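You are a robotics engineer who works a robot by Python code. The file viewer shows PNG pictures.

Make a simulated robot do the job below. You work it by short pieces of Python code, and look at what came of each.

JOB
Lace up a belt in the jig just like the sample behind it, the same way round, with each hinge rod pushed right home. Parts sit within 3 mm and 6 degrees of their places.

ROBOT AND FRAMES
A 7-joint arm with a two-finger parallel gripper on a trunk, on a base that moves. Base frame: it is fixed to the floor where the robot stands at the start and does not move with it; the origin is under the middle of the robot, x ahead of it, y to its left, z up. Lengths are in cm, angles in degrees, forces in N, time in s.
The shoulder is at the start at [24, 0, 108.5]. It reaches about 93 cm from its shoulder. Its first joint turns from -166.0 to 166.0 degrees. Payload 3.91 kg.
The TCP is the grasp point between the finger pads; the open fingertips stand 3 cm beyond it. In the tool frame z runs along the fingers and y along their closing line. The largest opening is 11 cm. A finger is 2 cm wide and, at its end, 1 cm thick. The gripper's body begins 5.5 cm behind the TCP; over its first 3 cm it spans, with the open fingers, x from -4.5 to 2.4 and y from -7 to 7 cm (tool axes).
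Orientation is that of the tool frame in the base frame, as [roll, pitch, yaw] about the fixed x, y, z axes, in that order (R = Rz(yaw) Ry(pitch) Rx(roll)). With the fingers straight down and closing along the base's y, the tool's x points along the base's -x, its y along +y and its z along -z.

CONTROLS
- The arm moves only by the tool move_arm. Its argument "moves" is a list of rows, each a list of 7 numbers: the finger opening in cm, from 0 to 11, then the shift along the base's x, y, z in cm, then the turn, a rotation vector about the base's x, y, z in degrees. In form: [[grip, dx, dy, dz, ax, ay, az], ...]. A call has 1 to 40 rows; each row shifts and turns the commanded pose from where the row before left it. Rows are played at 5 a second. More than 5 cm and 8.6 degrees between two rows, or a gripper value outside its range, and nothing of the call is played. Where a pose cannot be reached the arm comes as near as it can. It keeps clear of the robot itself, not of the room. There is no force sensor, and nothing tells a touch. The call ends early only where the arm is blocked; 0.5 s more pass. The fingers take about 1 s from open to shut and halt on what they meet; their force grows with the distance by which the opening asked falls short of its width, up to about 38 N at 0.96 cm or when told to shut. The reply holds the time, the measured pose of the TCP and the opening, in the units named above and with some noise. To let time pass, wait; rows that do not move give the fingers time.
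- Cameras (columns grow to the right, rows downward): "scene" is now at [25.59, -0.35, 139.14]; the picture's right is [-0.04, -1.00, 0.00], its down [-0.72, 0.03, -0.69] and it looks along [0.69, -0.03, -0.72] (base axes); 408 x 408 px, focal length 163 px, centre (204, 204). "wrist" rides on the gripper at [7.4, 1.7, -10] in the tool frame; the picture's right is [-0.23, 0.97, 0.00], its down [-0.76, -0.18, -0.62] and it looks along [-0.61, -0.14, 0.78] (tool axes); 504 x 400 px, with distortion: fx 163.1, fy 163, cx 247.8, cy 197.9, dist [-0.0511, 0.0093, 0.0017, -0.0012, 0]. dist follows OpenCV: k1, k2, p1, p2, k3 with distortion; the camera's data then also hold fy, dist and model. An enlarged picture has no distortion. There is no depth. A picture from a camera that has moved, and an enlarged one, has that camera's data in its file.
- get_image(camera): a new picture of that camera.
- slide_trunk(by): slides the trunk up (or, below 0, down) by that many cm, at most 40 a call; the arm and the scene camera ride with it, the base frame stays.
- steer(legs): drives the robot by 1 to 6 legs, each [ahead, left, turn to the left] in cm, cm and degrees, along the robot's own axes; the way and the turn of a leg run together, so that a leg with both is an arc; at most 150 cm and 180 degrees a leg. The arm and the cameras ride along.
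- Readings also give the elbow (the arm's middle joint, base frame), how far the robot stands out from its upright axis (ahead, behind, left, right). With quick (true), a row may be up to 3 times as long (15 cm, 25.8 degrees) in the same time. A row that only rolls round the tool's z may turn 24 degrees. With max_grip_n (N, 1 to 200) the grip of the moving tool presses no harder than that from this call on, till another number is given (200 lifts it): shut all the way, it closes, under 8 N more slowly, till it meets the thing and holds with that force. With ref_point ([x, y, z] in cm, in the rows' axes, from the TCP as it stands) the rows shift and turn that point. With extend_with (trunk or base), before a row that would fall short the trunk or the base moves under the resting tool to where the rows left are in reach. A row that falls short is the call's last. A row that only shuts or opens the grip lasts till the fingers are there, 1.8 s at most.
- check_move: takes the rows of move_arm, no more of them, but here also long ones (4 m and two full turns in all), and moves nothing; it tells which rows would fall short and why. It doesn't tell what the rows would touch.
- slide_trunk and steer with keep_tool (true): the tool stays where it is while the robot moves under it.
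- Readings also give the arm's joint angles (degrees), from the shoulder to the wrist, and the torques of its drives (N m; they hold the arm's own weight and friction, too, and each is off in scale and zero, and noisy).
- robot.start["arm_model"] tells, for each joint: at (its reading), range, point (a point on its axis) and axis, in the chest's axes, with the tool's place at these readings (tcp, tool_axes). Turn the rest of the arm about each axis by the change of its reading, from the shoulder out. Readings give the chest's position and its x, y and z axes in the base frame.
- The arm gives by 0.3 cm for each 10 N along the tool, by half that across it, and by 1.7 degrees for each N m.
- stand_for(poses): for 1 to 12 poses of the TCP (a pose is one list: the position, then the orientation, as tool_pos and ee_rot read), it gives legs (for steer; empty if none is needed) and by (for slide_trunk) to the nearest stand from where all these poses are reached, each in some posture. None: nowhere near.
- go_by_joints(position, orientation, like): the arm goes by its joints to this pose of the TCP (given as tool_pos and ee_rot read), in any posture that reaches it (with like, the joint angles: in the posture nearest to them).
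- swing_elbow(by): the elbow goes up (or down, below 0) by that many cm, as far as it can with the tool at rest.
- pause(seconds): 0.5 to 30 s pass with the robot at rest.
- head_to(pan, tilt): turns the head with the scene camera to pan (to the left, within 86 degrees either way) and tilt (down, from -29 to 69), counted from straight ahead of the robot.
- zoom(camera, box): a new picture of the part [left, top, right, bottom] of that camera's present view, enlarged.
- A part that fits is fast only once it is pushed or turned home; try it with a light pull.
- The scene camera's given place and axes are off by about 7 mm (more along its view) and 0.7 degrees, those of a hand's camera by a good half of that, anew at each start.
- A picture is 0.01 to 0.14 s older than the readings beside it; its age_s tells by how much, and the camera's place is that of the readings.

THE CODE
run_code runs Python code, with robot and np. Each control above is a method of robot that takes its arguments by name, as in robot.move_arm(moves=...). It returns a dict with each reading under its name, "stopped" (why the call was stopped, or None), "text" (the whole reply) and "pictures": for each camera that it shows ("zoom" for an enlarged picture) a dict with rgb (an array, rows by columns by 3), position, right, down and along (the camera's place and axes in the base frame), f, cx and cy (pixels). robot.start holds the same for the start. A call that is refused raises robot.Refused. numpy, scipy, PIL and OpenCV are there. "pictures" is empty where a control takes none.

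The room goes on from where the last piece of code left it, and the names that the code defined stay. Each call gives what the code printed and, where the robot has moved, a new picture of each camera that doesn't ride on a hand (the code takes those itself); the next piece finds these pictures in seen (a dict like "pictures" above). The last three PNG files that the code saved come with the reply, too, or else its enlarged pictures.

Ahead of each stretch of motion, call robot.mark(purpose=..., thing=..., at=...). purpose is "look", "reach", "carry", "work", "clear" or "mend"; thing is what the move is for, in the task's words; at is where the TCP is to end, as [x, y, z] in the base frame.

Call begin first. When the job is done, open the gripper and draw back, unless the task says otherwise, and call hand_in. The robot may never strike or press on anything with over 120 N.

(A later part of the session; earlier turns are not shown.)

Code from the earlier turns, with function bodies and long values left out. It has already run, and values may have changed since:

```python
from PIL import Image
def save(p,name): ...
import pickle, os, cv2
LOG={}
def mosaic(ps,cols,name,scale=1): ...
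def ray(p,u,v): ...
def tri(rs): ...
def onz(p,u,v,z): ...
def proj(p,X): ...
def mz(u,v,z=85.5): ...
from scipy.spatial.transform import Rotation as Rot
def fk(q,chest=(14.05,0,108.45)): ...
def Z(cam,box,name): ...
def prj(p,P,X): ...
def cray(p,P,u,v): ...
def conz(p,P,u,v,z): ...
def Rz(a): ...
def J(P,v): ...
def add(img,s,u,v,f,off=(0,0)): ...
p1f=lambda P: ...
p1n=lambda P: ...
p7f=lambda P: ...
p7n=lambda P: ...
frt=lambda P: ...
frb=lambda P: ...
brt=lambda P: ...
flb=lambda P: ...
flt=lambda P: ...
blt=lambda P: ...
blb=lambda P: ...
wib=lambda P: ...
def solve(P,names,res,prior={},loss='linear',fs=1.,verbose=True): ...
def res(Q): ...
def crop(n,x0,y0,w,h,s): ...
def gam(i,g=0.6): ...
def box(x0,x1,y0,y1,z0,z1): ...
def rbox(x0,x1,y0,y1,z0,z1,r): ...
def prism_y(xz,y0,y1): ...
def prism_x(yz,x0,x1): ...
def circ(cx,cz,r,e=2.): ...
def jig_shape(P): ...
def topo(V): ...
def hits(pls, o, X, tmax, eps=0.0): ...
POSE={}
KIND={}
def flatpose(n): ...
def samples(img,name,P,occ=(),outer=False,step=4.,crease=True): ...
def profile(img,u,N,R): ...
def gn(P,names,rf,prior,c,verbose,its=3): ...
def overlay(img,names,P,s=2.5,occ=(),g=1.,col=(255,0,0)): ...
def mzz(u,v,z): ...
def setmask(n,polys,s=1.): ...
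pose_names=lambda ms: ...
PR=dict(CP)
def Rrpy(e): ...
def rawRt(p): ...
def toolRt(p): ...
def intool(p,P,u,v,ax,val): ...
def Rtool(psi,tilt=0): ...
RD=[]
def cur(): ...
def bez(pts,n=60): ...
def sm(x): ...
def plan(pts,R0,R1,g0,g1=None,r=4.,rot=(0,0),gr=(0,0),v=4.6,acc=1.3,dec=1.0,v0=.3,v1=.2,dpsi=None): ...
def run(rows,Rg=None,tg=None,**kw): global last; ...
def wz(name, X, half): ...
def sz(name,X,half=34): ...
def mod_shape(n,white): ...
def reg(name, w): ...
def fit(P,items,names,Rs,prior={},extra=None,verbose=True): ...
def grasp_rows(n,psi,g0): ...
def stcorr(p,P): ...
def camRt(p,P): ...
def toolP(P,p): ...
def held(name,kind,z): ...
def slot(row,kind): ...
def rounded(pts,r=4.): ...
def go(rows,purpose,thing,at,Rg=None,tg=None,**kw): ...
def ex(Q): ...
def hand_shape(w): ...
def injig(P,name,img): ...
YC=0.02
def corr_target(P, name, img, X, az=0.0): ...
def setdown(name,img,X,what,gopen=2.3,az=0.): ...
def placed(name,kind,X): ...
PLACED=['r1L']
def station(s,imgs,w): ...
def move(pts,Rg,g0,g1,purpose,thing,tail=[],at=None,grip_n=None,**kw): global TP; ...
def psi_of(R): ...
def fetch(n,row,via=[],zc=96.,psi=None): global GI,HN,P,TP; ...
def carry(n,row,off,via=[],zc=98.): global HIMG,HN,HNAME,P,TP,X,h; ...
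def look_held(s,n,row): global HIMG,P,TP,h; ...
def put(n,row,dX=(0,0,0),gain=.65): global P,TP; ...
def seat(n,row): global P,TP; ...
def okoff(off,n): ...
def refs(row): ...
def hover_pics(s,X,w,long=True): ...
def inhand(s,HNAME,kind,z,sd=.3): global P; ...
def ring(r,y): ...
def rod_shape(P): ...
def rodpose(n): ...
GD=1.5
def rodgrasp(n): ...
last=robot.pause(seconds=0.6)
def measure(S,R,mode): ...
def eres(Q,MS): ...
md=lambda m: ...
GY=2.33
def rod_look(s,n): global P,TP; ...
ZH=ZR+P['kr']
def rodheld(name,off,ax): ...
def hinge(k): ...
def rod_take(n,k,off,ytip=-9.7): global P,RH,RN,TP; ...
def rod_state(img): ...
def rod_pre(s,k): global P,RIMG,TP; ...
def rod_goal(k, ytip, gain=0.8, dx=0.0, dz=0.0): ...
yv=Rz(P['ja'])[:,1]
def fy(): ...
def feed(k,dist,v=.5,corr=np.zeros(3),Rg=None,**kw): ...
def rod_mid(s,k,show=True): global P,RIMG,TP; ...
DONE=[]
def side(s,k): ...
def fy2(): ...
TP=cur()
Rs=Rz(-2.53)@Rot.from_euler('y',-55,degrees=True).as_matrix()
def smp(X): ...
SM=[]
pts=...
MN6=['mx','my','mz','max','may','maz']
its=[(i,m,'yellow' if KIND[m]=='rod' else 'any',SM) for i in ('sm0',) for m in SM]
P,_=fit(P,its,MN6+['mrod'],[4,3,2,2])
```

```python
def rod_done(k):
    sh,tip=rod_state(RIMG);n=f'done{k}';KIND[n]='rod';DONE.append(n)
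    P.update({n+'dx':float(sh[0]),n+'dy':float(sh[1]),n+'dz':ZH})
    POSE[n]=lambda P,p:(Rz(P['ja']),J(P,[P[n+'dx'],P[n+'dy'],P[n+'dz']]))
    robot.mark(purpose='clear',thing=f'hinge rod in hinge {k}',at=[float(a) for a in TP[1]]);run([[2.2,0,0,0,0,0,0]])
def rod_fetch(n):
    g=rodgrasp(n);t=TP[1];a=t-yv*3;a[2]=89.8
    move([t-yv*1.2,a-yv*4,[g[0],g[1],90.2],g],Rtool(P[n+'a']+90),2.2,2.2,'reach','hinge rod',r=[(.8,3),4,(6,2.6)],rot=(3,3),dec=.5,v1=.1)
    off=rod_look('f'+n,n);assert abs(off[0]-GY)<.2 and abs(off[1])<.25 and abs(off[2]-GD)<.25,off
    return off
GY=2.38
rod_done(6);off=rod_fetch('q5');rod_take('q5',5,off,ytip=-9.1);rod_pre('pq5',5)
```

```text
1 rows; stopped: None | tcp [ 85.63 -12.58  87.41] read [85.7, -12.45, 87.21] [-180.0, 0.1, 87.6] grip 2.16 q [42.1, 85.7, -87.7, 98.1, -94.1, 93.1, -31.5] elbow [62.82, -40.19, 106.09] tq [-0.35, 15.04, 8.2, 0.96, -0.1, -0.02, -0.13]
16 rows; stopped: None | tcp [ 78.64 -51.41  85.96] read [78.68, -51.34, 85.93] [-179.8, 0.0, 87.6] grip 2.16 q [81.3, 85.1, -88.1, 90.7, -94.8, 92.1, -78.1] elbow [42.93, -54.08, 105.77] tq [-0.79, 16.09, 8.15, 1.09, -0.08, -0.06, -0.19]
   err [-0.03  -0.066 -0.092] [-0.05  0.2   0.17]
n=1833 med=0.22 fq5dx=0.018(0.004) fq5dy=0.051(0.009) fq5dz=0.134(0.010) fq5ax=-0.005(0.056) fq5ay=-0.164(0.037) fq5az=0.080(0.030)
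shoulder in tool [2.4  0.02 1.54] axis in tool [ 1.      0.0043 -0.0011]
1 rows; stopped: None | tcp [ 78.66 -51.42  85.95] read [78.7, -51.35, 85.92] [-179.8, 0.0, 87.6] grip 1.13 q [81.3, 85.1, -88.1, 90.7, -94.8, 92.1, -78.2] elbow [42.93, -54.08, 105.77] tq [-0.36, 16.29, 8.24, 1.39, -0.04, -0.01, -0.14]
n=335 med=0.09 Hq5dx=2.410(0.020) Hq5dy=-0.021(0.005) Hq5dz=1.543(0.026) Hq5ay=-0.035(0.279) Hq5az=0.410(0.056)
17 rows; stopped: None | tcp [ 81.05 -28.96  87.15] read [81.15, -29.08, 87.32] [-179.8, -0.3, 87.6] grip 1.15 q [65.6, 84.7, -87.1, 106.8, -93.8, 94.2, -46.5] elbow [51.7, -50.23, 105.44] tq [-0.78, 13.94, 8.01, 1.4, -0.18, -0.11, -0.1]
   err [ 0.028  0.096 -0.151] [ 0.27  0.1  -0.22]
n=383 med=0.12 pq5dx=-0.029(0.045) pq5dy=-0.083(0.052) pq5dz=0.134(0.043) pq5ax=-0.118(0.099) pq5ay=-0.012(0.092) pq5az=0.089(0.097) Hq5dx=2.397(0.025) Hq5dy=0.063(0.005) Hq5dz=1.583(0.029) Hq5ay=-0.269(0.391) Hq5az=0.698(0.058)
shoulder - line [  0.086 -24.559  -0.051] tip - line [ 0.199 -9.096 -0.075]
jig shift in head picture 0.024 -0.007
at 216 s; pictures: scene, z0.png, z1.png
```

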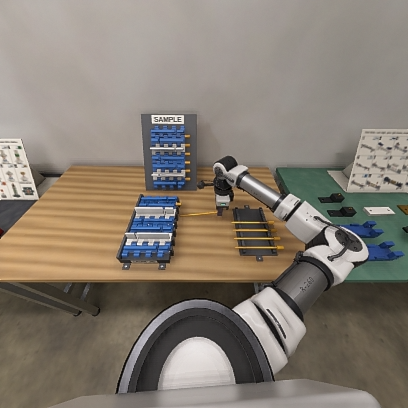

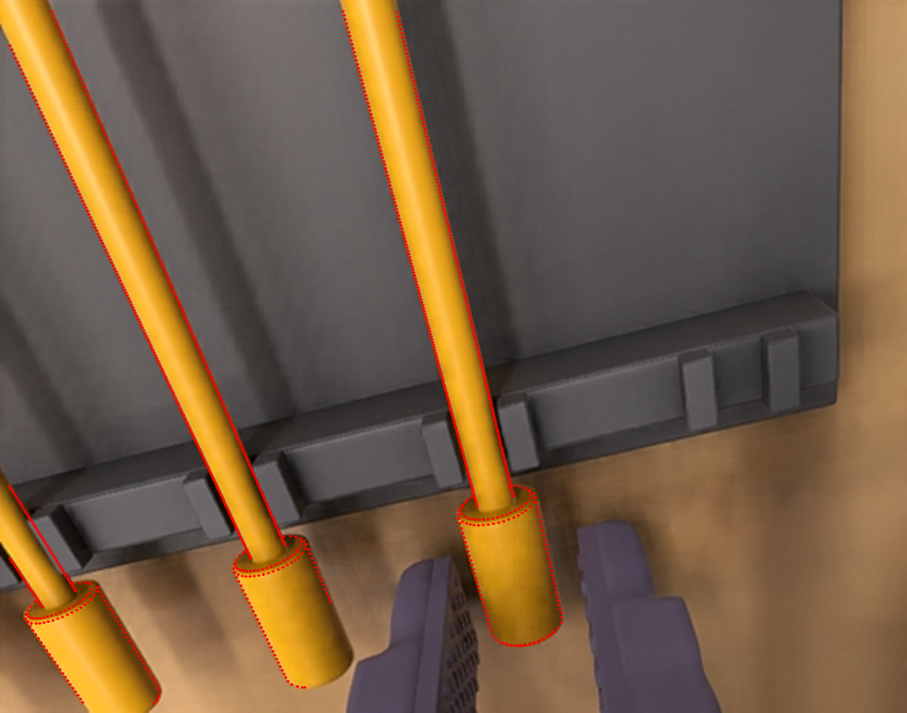

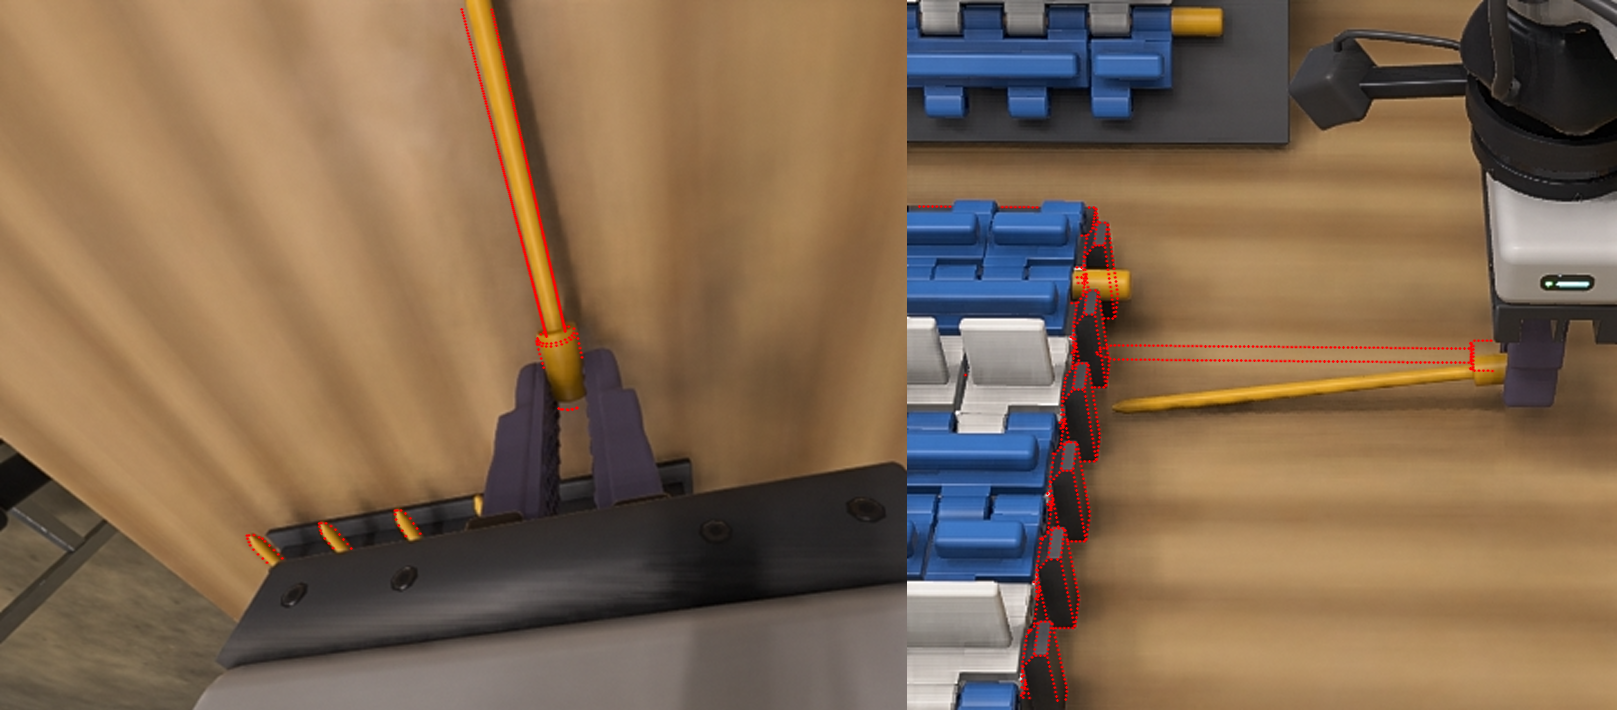

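```python
def rod_refit(s,k,ay0,dz0,wide=True):
    global P
    P[RH+'ay']=ay0;P[RH+'dz']=dz0;P[RH+'dy']=-.01;P[RH+'az']=.3
    PR.update({RH+'ay':(ay0,5),RH+'dz':(dz0,.5),RH+'dx':(P[RH+'dx'],.3),RH+'dy':(-.015,.015),RH+'az':(.3,.3)})
    rod_pre(s,k);print('in hand',np.round([P[x] for x in RN],3))
t1=conz(LOG['pq5s'],P,(1113-907)/1.74,408/1.74,82.2);print(((t1-J(P,[0,0,0]))@Rz(P['ja'])).round(2))
rod_refit('pq5b',5,-9.,2.35)
rod_refit('pq5b',5,P[RH+'ay'],P[RH+'dz'])
wz('pq5bc',TP[1]+[0,1.5,-2.2],3)
mosaic([gam(LOG['pq5bc']['rgb'],.7),gam(crop('pq5bt',220,160,168,132,3),.7)],2,'z0.png',1.6);print(last['text'])
```

```text
[ 6.08 -9.43 -2.77]
n=641 med=0.24 pq5bdx=0.059(0.032) pq5bdy=-0.042(0.033) pq5bdz=0.199(0.031) pq5bax=-0.020(0.099) pq5bay=0.007(0.091) pq5baz=0.004(0.091) Hq5dx=2.138(0.028) Hq5dy=-0.026(0.006) Hq5dz=2.682(0.048) Hq5ay=-9.421(0.174) Hq5az=0.040(0.047)
shoulder - line [  0.085 -24.766  -1.082] tip - line [ 0.039 -9.499 -3.539]
jig shift in head picture 0.026 -0.007
in hand [ 2.138 -0.026  2.682 -9.421  0.04 ]
n=637 med=0.23 pq5bdx=0.093(0.032) pq5bdy=-0.017(0.033) pq5bdz=0.229(0.031) pq5bax=0.015(0.099) pq5bay=0.019(0.090) pq5baz=-0.018(0.091) Hq5dx=2.107(0.028) Hq5dy=-0.031(0.006) Hq5dz=2.745(0.048) Hq5ay=-9.465(0.175) Hq5az=0.023(0.046)
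shoulder - line [  0.113 -24.769  -1.113] tip - line [ 0.067 -9.502 -3.573]
jig shift in head picture 0.026 -0.007
in hand [ 2.107 -0.031  2.745 -9.465  0.023]
clock: 215.6
tool_pos: [81.15, -29.08, 87.32]
ee_rot: [-179.8, -0.3, 87.6]
gripper_width: 1.15
joint angles: [65.6, 84.7, -87.1, 106.8, -93.8, 94.2, -46.5]
joint torques: [-0.78, 13.94, 8.01, 1.4, -0.18, -0.11, -0.1]
elbow: [51.7, -50.23, 105.44]
joints allow a turn about the tool's z of: [220.0, -120.0]
trunk travel left (down, up): [-60.1, 8.2]
robot x, y, heading: [9.55, -19.38, 0.6]
stands out: [77.1, 34.0, 34.0, 38.3]
chest position: [23.73, -19.02, 108.39]
chest axes: [[1.0, 0.0037, 0.0], [-0.0037, 1.0, 0.0], [0.0, 0.0, 1.0]]
head pan, tilt: [-2.3, 46.2]
at 216 s; pictures: z1.png, z0.png
```

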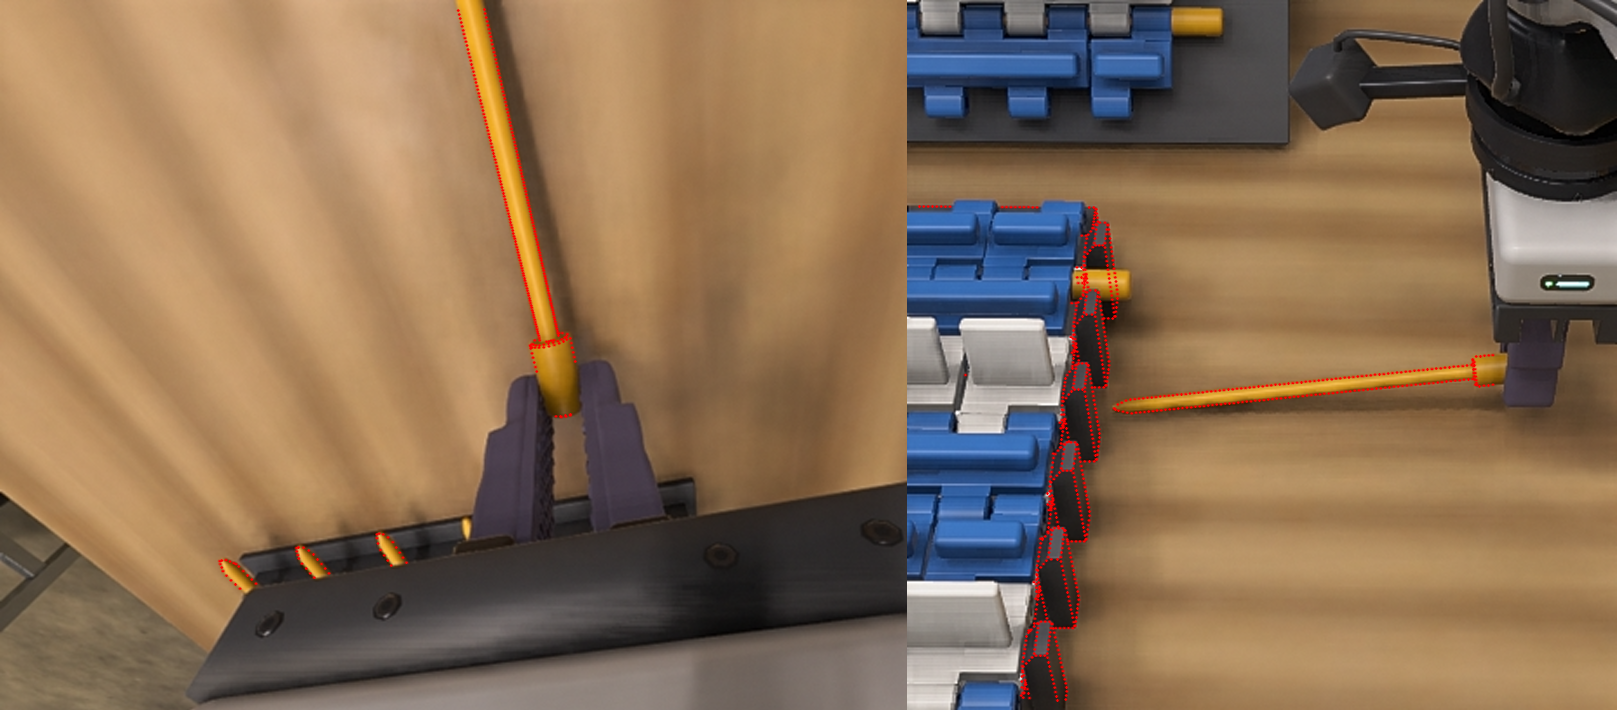

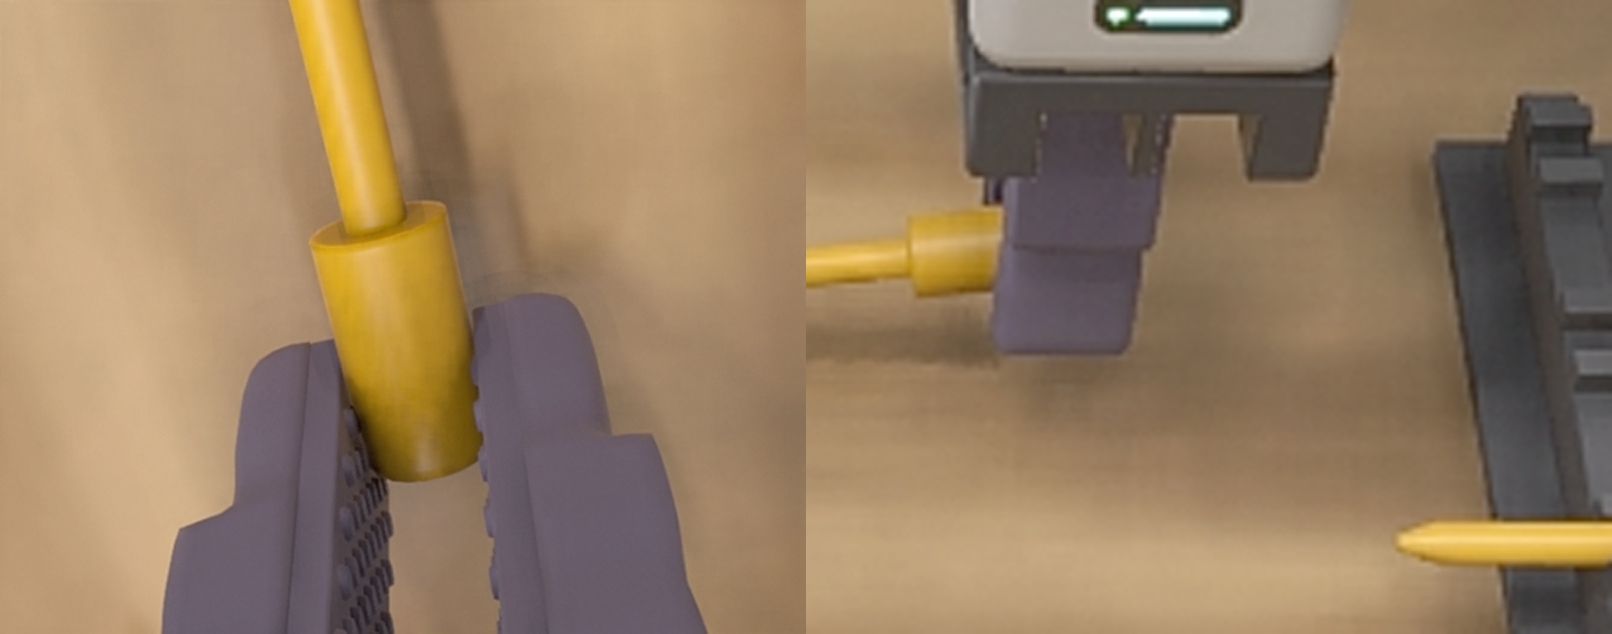

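```python
def rod_pose_for(k,ytip,dx=.04,dz=0.):
    Rm,tm=POSE[RH](P,LOG[RIMG]);Rt,tt=toolP(P,LOG[RIMG]);a=Rm[:,1];b=Rz(P['ja'])[:,1];c=np.cross(a,b)
    dR=Rot.from_rotvec(c/np.linalg.norm(c)*np.arcsin(np.linalg.norm(c))).as_matrix()
    return dR@Rt,J(P,[hinge(k)[0]+dx,ytip,ZH+dz])+dR@(tt-tm-a*P['qL'])
Rg,tg=rod_pose_for(5,-8.7);print(tg-TP[1])
move([tg],Rg,0,0,'mend','hinge rod that drooped',v=1.1,acc=.35,dec=.3,v0=.2,v1=.15)
PR[RH+'ay']=(P[RH+'ay'],1.);PR[RH+'dz']=(P[RH+'dz'],.1);PR[RH+'dx']=(P[RH+'dx'],.1)
rod_pre('pq5c',5);print('in hand',np.round([P[x] for x in RN],3))
```

```text
[-0.07122084  0.20076266  0.74101372]
8 rows; stopped: None | tcp [ 80.86 -28.79  88.02] read [80.98, -28.68, 87.88] [-179.8, -9.4, 87.8] grip 1.15 q [68.3, 81.6, -84.1, 105.7, -89.0, 92.1, -50.2] elbow [49.95, -51.04, 103.57] tq [-0.3, 14.81, 8.2, 1.85, 0.13, -0.07, -0.12]
   err [-0.218 -0.011 -0.096] [-0.11  0.07  0.18]
n=638 med=0.27 pq5cdx=0.219(0.031) pq5cdy=-0.013(0.044) pq5cdz=0.082(0.032) pq5cax=0.070(0.098) pq5cay=-0.044(0.092) pq5caz=-0.080(0.094) Hq5dx=2.077(0.026) Hq5dy=-0.039(0.006) Hq5dz=2.826(0.044) Hq5ay=-9.419(0.172) Hq5az=0.032(0.044)
shoulder - line [  0.029 -24.204  -0.101] tip - line [ 5.000e-03 -8.741e+00 -9.900e-02]
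jig shift in head picture 0.033 -0.007
in hand [ 2.077 -0.039  2.826 -9.419  0.032]
at 218 s; pictures: scene, z1.png
```

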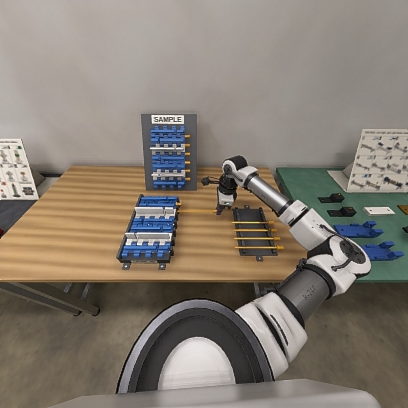

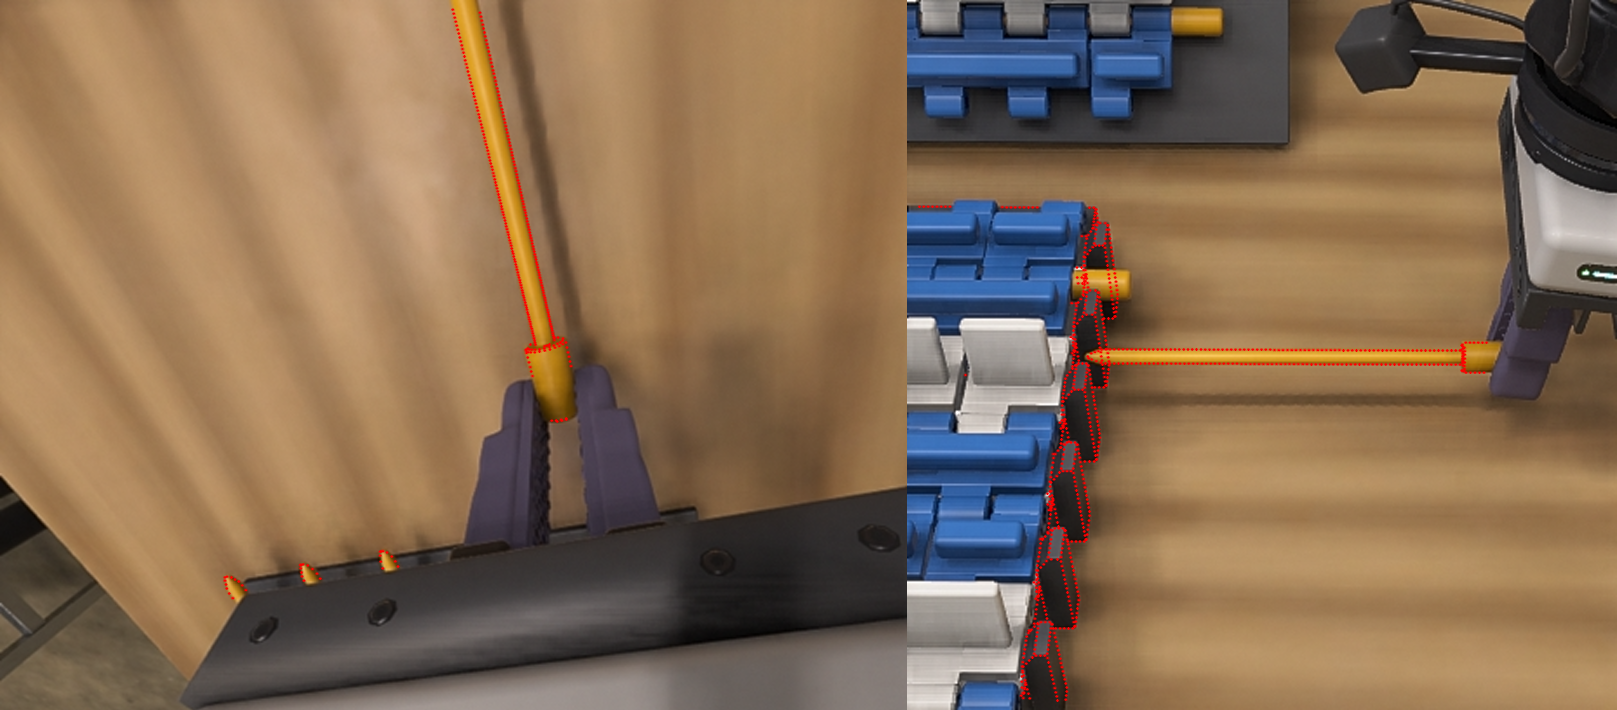

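```python
def enter(k,dx=.045,gain=.9):
    Rg,tg=rod_goal(k,hinge(k)[1]+1.,gain=gain,dx=dx);sh,tip=rod_state(RIMG);d=hinge(k)[1]-tip[1]
    move([tg-yv*(1.+d*.4),tg],Rg,0,0,'work',f'hinge rod into hinge {k}',r=.25,rot=(0,1.),v=.4,acc=.2,dec=.2,v0=.15,v1=.15);print('force',fy2())
    assert abs(fy())<4
    return P['qL']-1.
left=enter(5)
feed(5,4.5,v=.8);assert abs(fy())<4
feed(5,left-4.5-2.5,v=.9);gap=rod_mid('mq5',5)
```

```text
6 rows; stopped: None | tcp [ 81.03 -27.16  88.05] read [80.92, -27.01, 88.04] [-179.8, -9.4, 87.8] grip 1.15 q [66.6, 81.8, -84.1, 106.6, -89.1, 91.8, -47.8] elbow [50.99, -50.43, 103.91] tq [0.01, 13.89, 8.23, 1.47, 0.14, -0.14, -0.15]
   err [-0.145 -0.148 -0.139] [-0.12  0.02  0.09]
force (np.float64(0.0), -0.5)
9 rows; stopped: None | tcp [ 81.3  -22.48  88.06] read [81.26, -22.52, 88.05] [-179.8, -9.3, 87.8] grip 1.15 q [62.0, 82.1, -84.4, 107.8, -89.4, 90.9, -41.9] elbow [53.69, -49.0, 104.09] tq [-0.41, 14.33, 7.99, 1.4, 0.04, -0.16, -0.13]
   err [-0.069  0.043 -0.133] [-0.16  0.07  0.24]
   force -0.9
12 rows; stopped: None | tcp [ 81.56 -15.1   88.09] read [81.62, -15.06, 88.08] [-179.8, -9.3, 87.8] grip 1.15 q [53.3, 81.6, -84.4, 108.3, -91.0, 90.2, -33.0] elbow [57.72, -45.41, 103.68] tq [0.12, 13.91, 8.2, 1.63, 0.1, -0.22, -0.16]
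   err [-0.139 -0.034 -0.104] [-0.27 -0.    0.21]
   force 0.2
station [ 0.01  0.02 -0.03  0.12 -0.03 -0.07] in hand [ 1.97 -0.02  2.64 -9.69 -0.22]
{'r5L': [0.0, 0.07], 'r5S': [0.01, -0.07], 'r6L': [0.01, 0.2], 'r6S': [0.05, 0.09]}
shoulder - line [ -0.039 -10.615   0.02 ] tip - line [-0.152  4.848 -0.092] gap 2.641
at 224 s; pictures: scene, z1.png, z2.png
```

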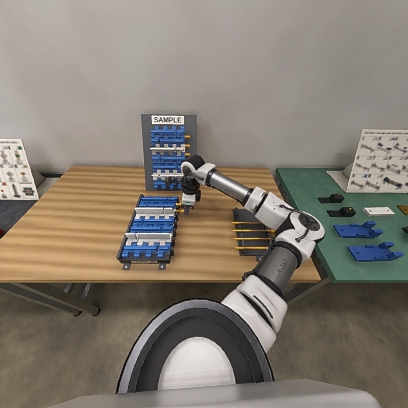

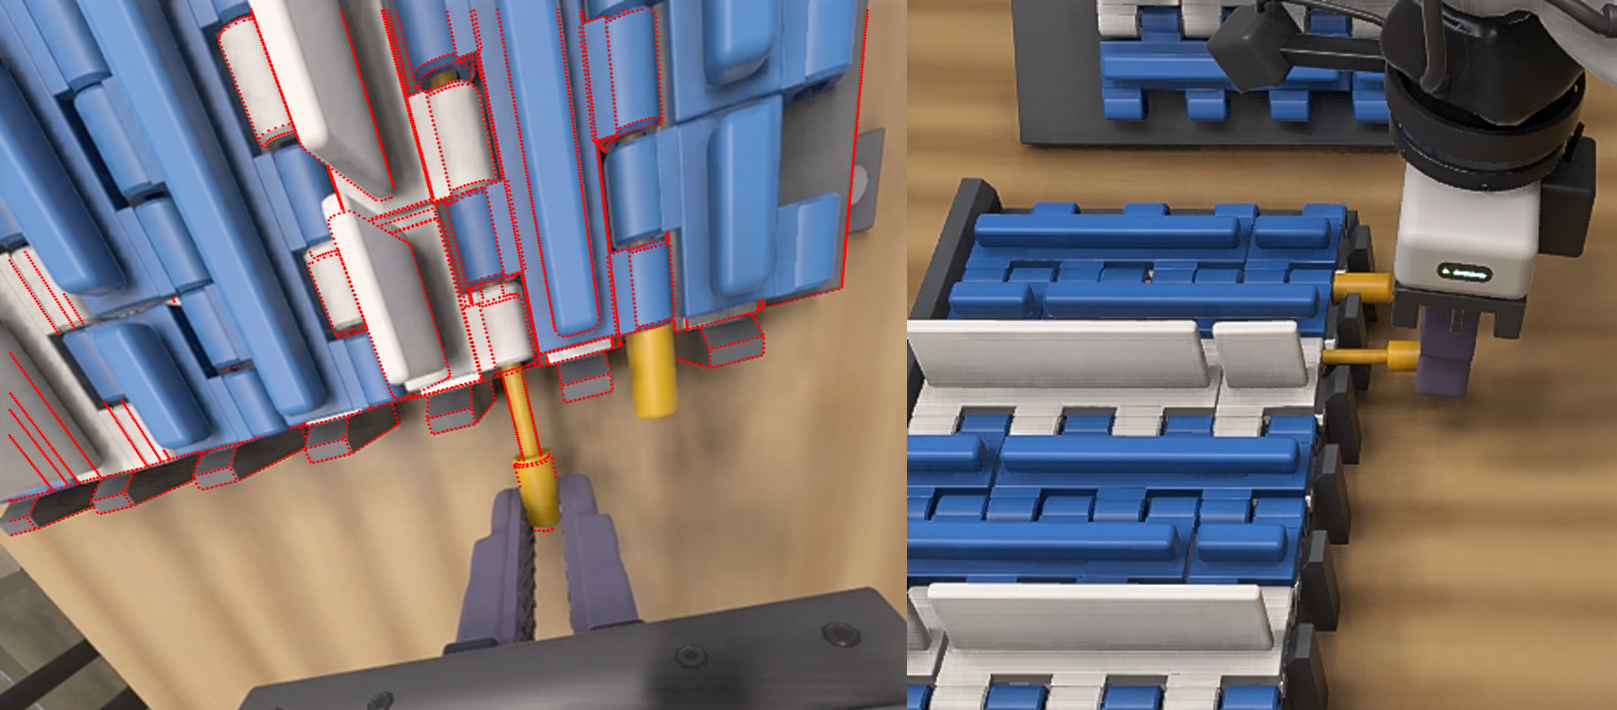

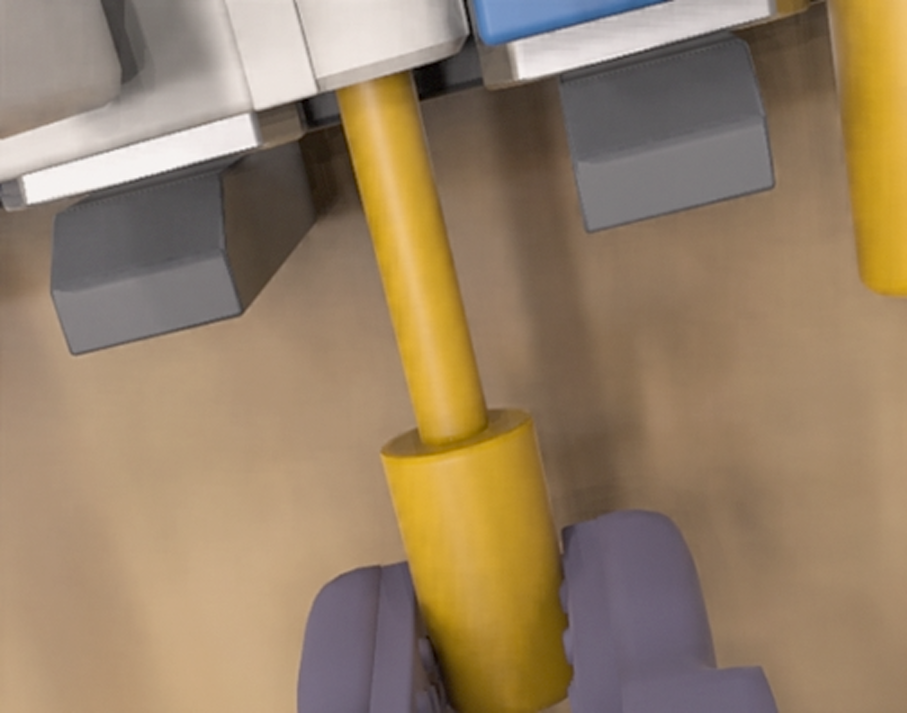

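```python
def scan_dy(m,imgs,oc):
    base=slot(int(m[1]),KIND[m])[1]+YC;best=[]
    for d in np.arange(-.12,.33,.03):
        Q={**P,m+'dy':base+d};sc=0;n=0
        for i in imgs:
            S=samples(i,m,Q,oc,step=3)
            if S is None: continue
            p=LOG[i];u2=prj(p,Q,J(Q,[[Q[m+'dx'],Q[m+'dy'],1.],[Q[m+'dx'],Q[m+'dy']+1,1.]]));dv=u2[1]-u2[0];dv/=np.linalg.norm(dv)
            k=abs(S['N']@dv)>.7
            if k.sum()==0: continue
            s,pr=profile(i,S['u'][k],S['N'][k],0);g=np.sqrt(((pr[:,6]-pr[:,2])**2).mean(-1));sc+=np.minimum(g,25).sum();n+=k.sum()
        best.append((sc/max(n,1),base+d))
    return max(best)
def rod_mid(s,k,show=True):
    global P,TP,RIMG
    R,t=TP;g=t+R@[P[x] for x in RN[:3]];xk=hinge(k)[0];Ys=((g-J(P,[0,0,0]))@Rz(P['ja']))[1]
    wz(s+'a',g+[0,3,0],7);wz(s+'b',J(P,[xk-1.5*np.sign(xk),min(-7,Ys+6),1]),12);wz(s+'c',g+[0,.7,0],3);sz(s+'s',J(P,[xk,-5,1]))
    h,SN=station(s,[s+i for i in 'abcs'],last['gripper_width']);RIMG=s+'a'
    rf=[m for m in PLACED if abs(int(m[1])-k-.5)<3];oc=[h,RH]+PLACED+DONE;near=[m for m in PLACED if m[1] in(str(k),str(k+1))]
    P,_=fit(P,[(s+i,'jig','any',oc) for i in 'ab'],SN,[5,3],PR,verbose=False)
    for m in near:
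        sc,y=scan_dy(m,[s+'a',s+'b'],[h]+near)
        if sc>3: P[m+'dy']=float(y)
        for key,sd in (('dx',.05),('dy',.1),('az',.2)): PR[m+key]=(P[m+key],sd)
    it=[(s+i,RH,'yellow',[h,'jig']+near) for i in 'ac']+[(s+'s',RH,'yellow',[h,'bulk','jig']+rf)]+[(s+i,'jig','any',oc) for i in 'ab']+[(s+i,m,'any',[h,RH,'jig']+rf) for i in 'abc' for m in near]
    PR[RH+'dx']=(P[RH+'dx'],.2)
    P,MS=fit(P,it,SN+RN+[m+key for m in near for key in ('dx','dy','az')],[5,3,2,2],PR,verbose=False);TP=toolP(P,LOG[s+'a']);sh,tip=rod_state(s+'a')
    print('station',np.round([P[x] for x in SN],2),'in hand',np.round([P[x] for x in RN],2));print({m:np.round(np.array([P[m+'dx'],P[m+'dy']])-slot(int(m[1]),KIND[m])[:2]-[0,YC],2).tolist() for m in near})
    xk,yf,_=hinge(k);print('shoulder - line',(sh-[xk,0,ZH]).round(3),'tip - line',(tip-[xk,0,ZH]).round(3),'gap',round(yf-sh[1],3))
    if show:
        Image.fromarray(np.hstack([overlay(s+'a',[RH,'jig']+near,P,1.8,occ=oc+['jig'],g=.7)[:710],cv2.resize(gam(LOG[s+'c']['rgb'],.7),None,fx=1.8,fy=1.8,interpolation=cv2.INTER_CUBIC)[:710]])).save('z1.png')
    return yf-sh[1]
d=-yv*.5+[0,0,-.5]
go([[1.8,0,0,0,0,0,0],[1.8,*map(float,d/2),0,0,0],[1.8,*map(float,d/2),0,0,0],[0,0,0,0,0,0,0]],'mend','grip on the hinge rod',TP[1]+d)
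o=np.array([P[x] for x in RN[:3]])-d@TP[0];TP=(TP[0],TP[1]+d)
for x,v in zip(RN[:3],o): P[x]=float(v)
P[RH+'dy']=-.01;PR[RH+'dy']=(-.01,.02);PR[RH+'dz']=(P[RH+'dz'],.1);PR[RH+'az']=(0,.3)
gap=rod_mid('mq5b',5)
```

```text
4 rows; stopped: None | tcp [ 81.47 -15.59  87.57] read [81.5, -15.62, 87.56] [-179.8, -9.4, 87.6] grip 1.14 q [54.0, 81.3, -84.9, 108.3, -91.4, 89.9, -33.6] elbow [57.25, -45.62, 103.48] tq [-0.4, 13.7, 8.17, 1.68, 0.06, -0.11, -0.12]
station [ 0.11  0.    0.02  0.04 -0.34  0.04] in hand [  2.62  -0.     2.31 -10.57  -0.55]
{'r5L': [-0.02, 0.05], 'r5S': [0.01, 0.15], 'r6L': [-0.0, 0.2], 'r6S': [0.05, 0.09]}
shoulder - line [  0.018 -10.533  -0.026] tip - line [-0.174  4.925 -0.391] gap 2.783
at 226 s; pictures: scene, z1.png
```

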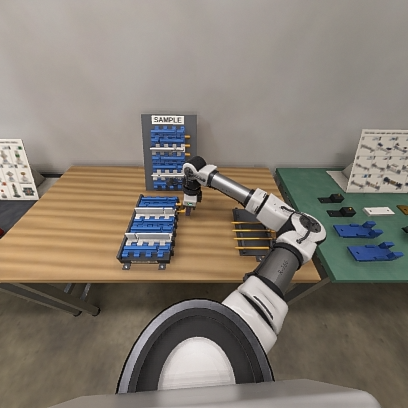

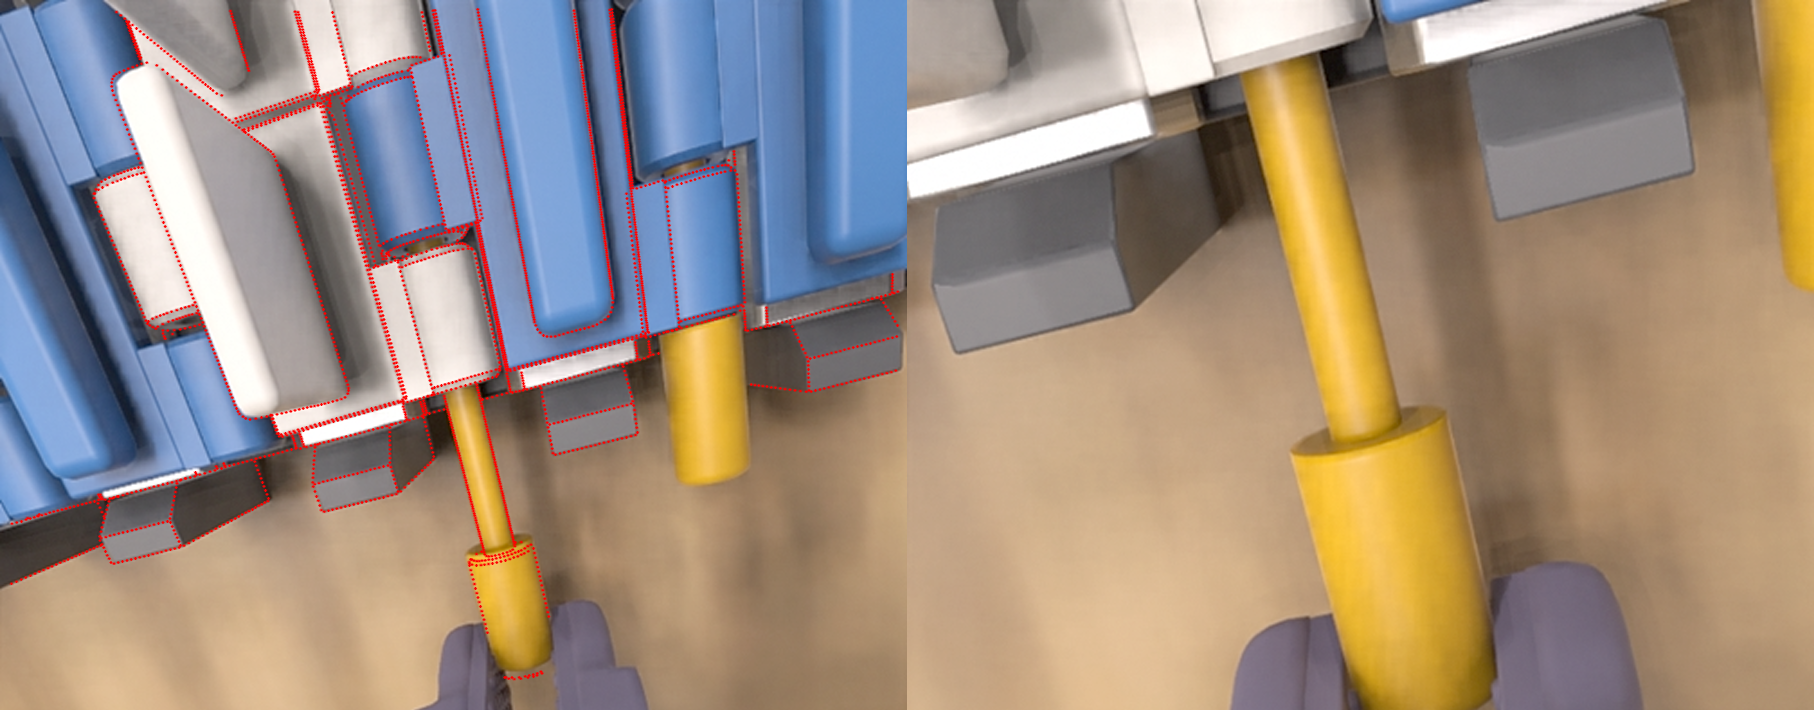

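```python
def rod_end(s,k):
    global P,TP
    xk=hinge(k)[0];R,t=TP;g=t+R@[P[x] for x in RN[:3]];Ys=((g-J(P,[0,0,0]))@Rz(P['ja']))[1]
    wz(s+'a',J(P,[xk,-6,1]),7);wz(s+'b',J(P,[xk-1.5*np.sign(xk),-5,1]),12);wz(s+'c',J(P,[xk,Ys-.3,1]),3);sz(s+'s',J(P,[xk,-5,1]))
    h,SN=station(s,[s+i for i in 'abcs'],last['gripper_width']);n=f'done{k}';KIND[n]='rod'
    P.update({n+'dx':float(xk),n+'dy':float(Ys),n+'dz':ZH});PR.update({n+'dx':(xk,.04),n+'dy':(Ys,.2),n+'dz':(ZH-.02,.02)})
    POSE[n]=lambda P,p:(Rz(P['ja']),J(P,[P[n+'dx'],P[n+'dy'],P[n+'dz']]))
    rf=[m for m in PLACED if abs(int(m[1])-k-.5)<3];oc=[h,n]+PLACED+DONE;near=[m for m in PLACED if m[1] in(str(k),str(k+1))]
    P,_=fit(P,[(s+i,'jig','any',oc) for i in 'ab'],SN,[5,3],PR,verbose=False)
    for m in near:
        sc,y=scan_dy(m,[s+'a',s+'b'],[h]+near)
        if sc>3: P[m+'dy']=float(y)
        for key,sd in (('dx',.05),('dy',.1),('az',.2)): PR[m+key]=(P[m+key],sd)
    it=[(s+i,'jig','any',oc) for i in 'ab']+[(s+i,m,'any',[h,n,'jig']+rf) for i in 'abc' for m in near]
    P,MS=fit(P,it,SN+[m+key for m in near for key in ('dx','dy','az')],[4,3,2],PR,verbose=False);TP=toolP(P,LOG[s+'a'])
    ir=[(s+i,n,'yellow',['jig']+near) for i in 'ac']+[(s+'c',n,'any',['jig']+near)]
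    P,MS=fit(P,ir,[n+'dx',n+'dy',n+'dz'],[8,5,3,2],PR,verbose=False)
    print({m:np.round(np.array([P[m+'dx'],P[m+'dy']])-slot(int(m[1]),KIND[m])[:2]-[0,YC],2).tolist() for m in near})
    xk,yf,_=hinge(k);o=(J(P,[P[n+'dx'],P[n+'dy'],P[n+'dz']])-TP[1])@TP[0]
    for x,v in zip(RN[:3],o): P[x]=float(v)
    print('rod',np.round([P[n+'dx']-xk,P[n+'dy'],P[n+'dz']-ZH],3),'in hand',o.round(2),'gap',round(yf-P[n+'dy'],3),'force',fy2())
    Image.fromarray(np.hstack([overlay(s+'a',[n,'jig']+near,P,1.8,occ=[n,'jig']+PLACED,g=.7)[:710],overlay(s+'c',[n],P,1.8,occ=[n,'jig']+near,g=.7)[:710]])).save('z1.png')
    return yf-P[n+'dy']
feed(5,2.25,v=.6);gap=rod_end('eq5',5)
```

```text
6 rows; stopped: None | tcp [ 81.7  -13.42  87.55] read [81.64, -13.31, 87.66] [-179.8, -9.4, 87.6] grip 1.14 q [51.2, 81.5, -85.0, 108.0, -91.6, 89.5, -31.2] elbow [58.99, -44.48, 103.69] tq [-0.39, 14.17, 7.76, 1.17, 0.03, -0.18, -0.16]
   err [ 0.022 -0.082 -0.029] [-0.03  0.27  0.04]
   force -0.8
{'r5L': [-0.03, 0.04], 'r5S': [0.02, 0.16], 'r6L': [-0.02, 0.2], 'r6S': [0.05, 0.09]}
rod [ 0.03  -8.151 -0.022] in hand [2.83 0.01 2.26] gap 0.41 force (np.float64(-0.8), -0.7)
at 228 s; pictures: scene, z1.png
```

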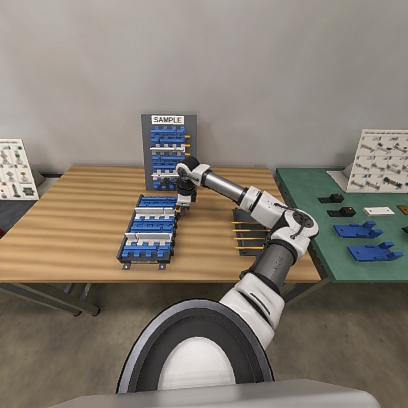

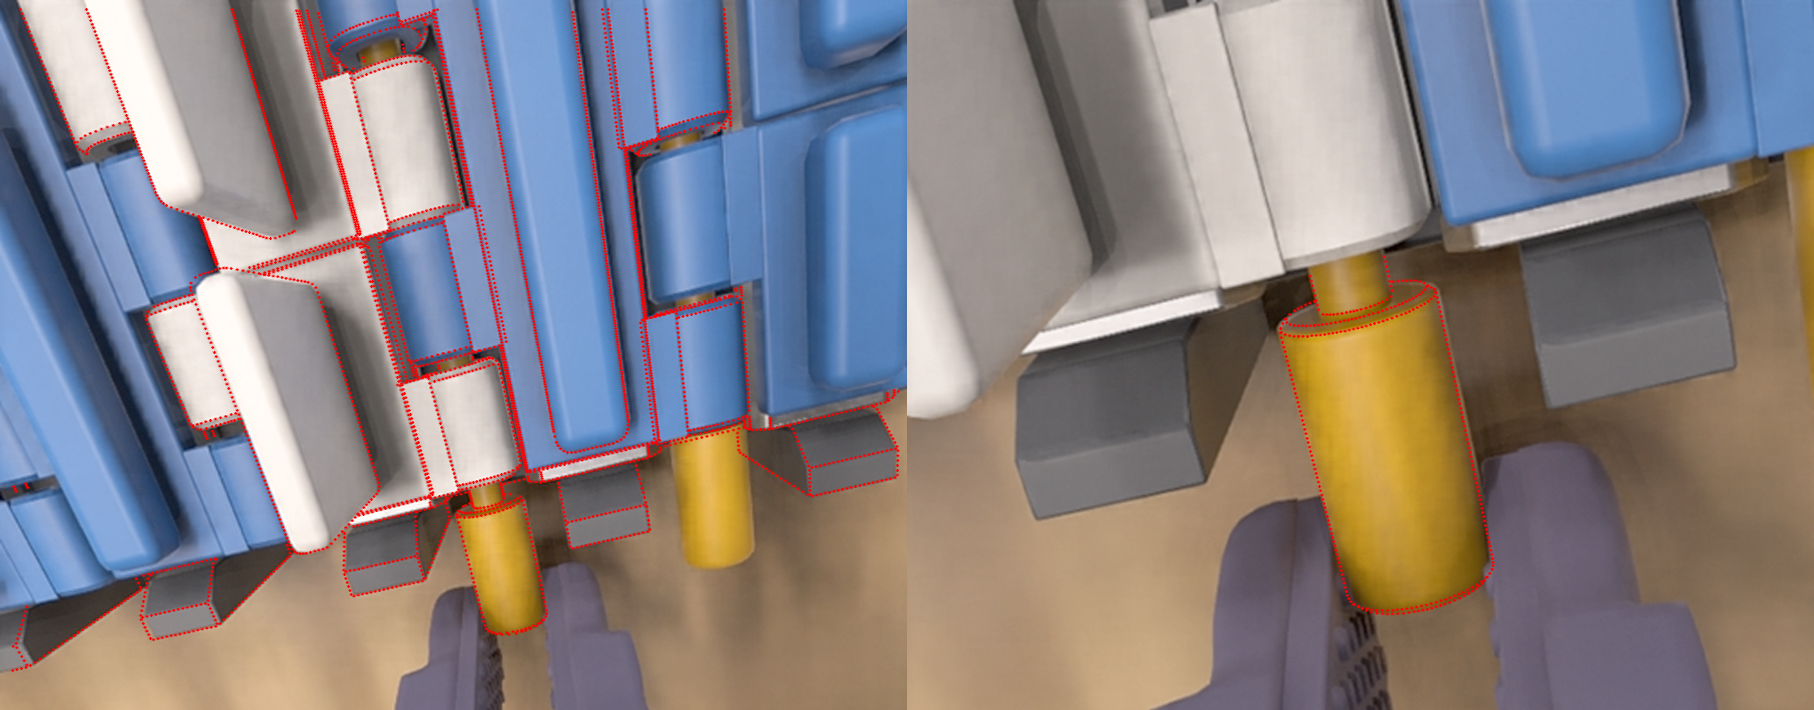

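```python
feed(5,0.40,v=.15)
gap=rod_end('eq5b',5)
```

```text
3 rows; stopped: None | tcp [ 81.71 -13.32  87.53] read [81.69, -13.22, 87.61] [-179.8, -9.1, 87.6] grip 1.14 q [50.8, 81.6, -85.1, 107.9, -91.7, 89.5, -30.8] elbow [58.83, -44.4, 103.81] tq [-2.16, 13.93, 8.54, 1.85, 0.3, -0.94, -0.08]
   err [ 0.024 -0.307  0.041] [-0.47  0.44 -0.02]
   force -4.5
{'r5L': [-0.03, 0.03], 'r5S': [0.02, 0.16], 'r6L': [-0.03, 0.2], 'r6S': [0.05, 0.09]}
rod [ 0.044 -7.922 -0.015] in hand [2.86 0.01 2.23] gap 0.183 force (np.float64(-4.5), -4.1)
at 228 s; pictures: scene, z1.png
```

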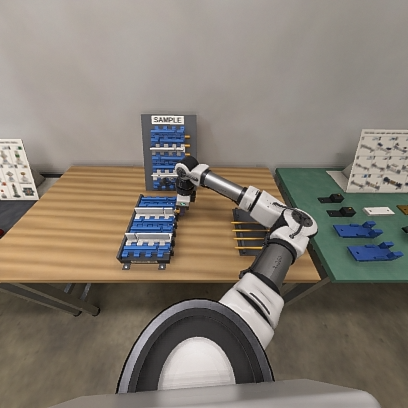

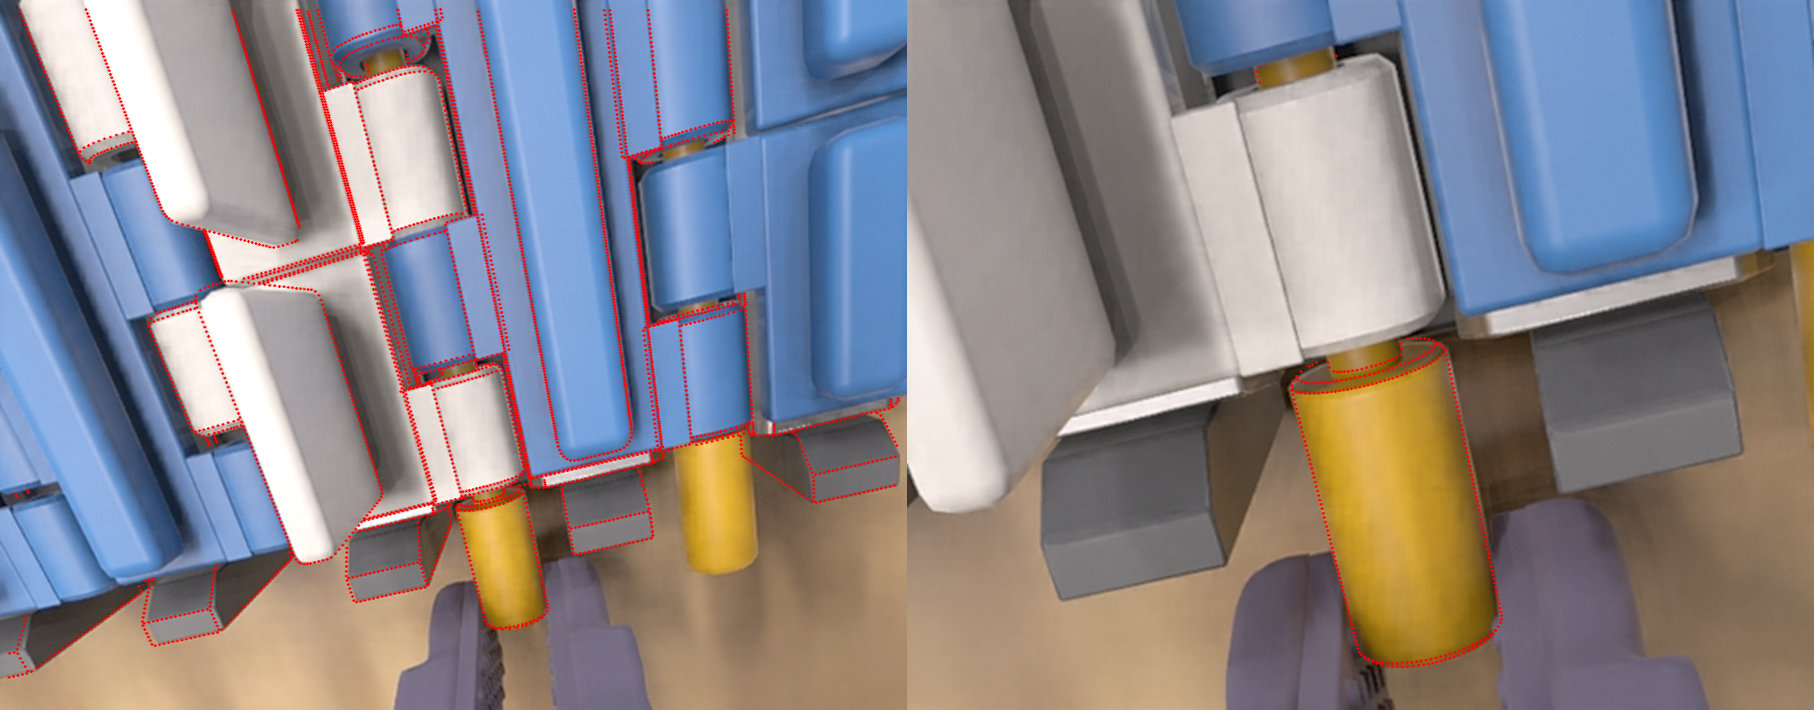

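```python
for r in RD[-14:]: print(r[0],r[1])
print({k:v for k,v in last.items() if k not in('pictures','text')})
wz('e5far',J(P,[6,7,1]),4);sz('e5s',J(P,[6,-8,1]),5)
Image.fromarray(np.hstack([cv2.resize(gam(LOG['e5far']['rgb'],.7),None,fx=1.8,fy=1.8,interpolation=cv2.INTER_CUBIC)[:710],cv2.resize(gam(LOG['e5s']['rgb'],.7),None,fx=1.8,fy=1.8,interpolation=cv2.INTER_CUBIC)[:710]])).save('z1.png')
```

```text
[85.81, -12.44, 87.27] [179.9, 0.7, 87.3]
[85.75, -12.79, 87.11] [-180.0, 0.1, 87.6]
[85.7, -12.45, 87.21] [-180.0, 0.1, 87.6]
[85.7, -12.45, 87.21] [-180.0, 0.1, 87.6]
[78.68, -51.34, 85.93] [-179.8, 0.0, 87.6]
[78.7, -51.35, 85.92] [-179.8, 0.0, 87.6]
[81.15, -29.08, 87.32] [-179.8, -0.3, 87.6]
[80.98, -28.68, 87.88] [-179.8, -9.4, 87.8]
[80.92, -27.01, 88.04] [-179.8, -9.4, 87.8]
[81.26, -22.52, 88.05] [-179.8, -9.3, 87.8]
[81.62, -15.06, 88.08] [-179.8, -9.3, 87.8]
[81.5, -15.62, 87.56] [-179.8, -9.4, 87.6]
[81.64, -13.31, 87.66] [-179.8, -9.4, 87.6]
[81.69, -13.22, 87.61] [-179.8, -9.1, 87.6]
{'stopped': None, 'clock': 228.4, 'tool_pos': [81.69, -13.22, 87.61], 'ee_rot': [-179.8, -9.1, 87.6], 'gripper_width': 1.14, 'joint angles': [50.8, 81.6, -85.1, 107.9, -91.7, 89.5, -30.8], 'joint torques': [-2.16, 13.93, 8.54, 1.85, 0.3, -0.94, -0.08], 'elbow': [58.83, -44.4, 103.81], "joints allow a turn about the tool's z of": [200.0, -140.0], 'trunk travel left (down, up)': [-60.1, 8.2], 'robot x, y, heading': [9.55, -19.38, 0.6], 'stands out': [77.8, 34.0, 34.0, 34.0], 'chest position': [23.69, -19.1, 108.7], 'chest axes': [[1.0, 0.0033, 0.0001], [-0.0033, 1.0, 0.0003], [-0.0001, -0.0003, 1.0]], 'head pan, tilt': [-2.3, 46.2]}
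at 228 s; pictures: z1.png
```

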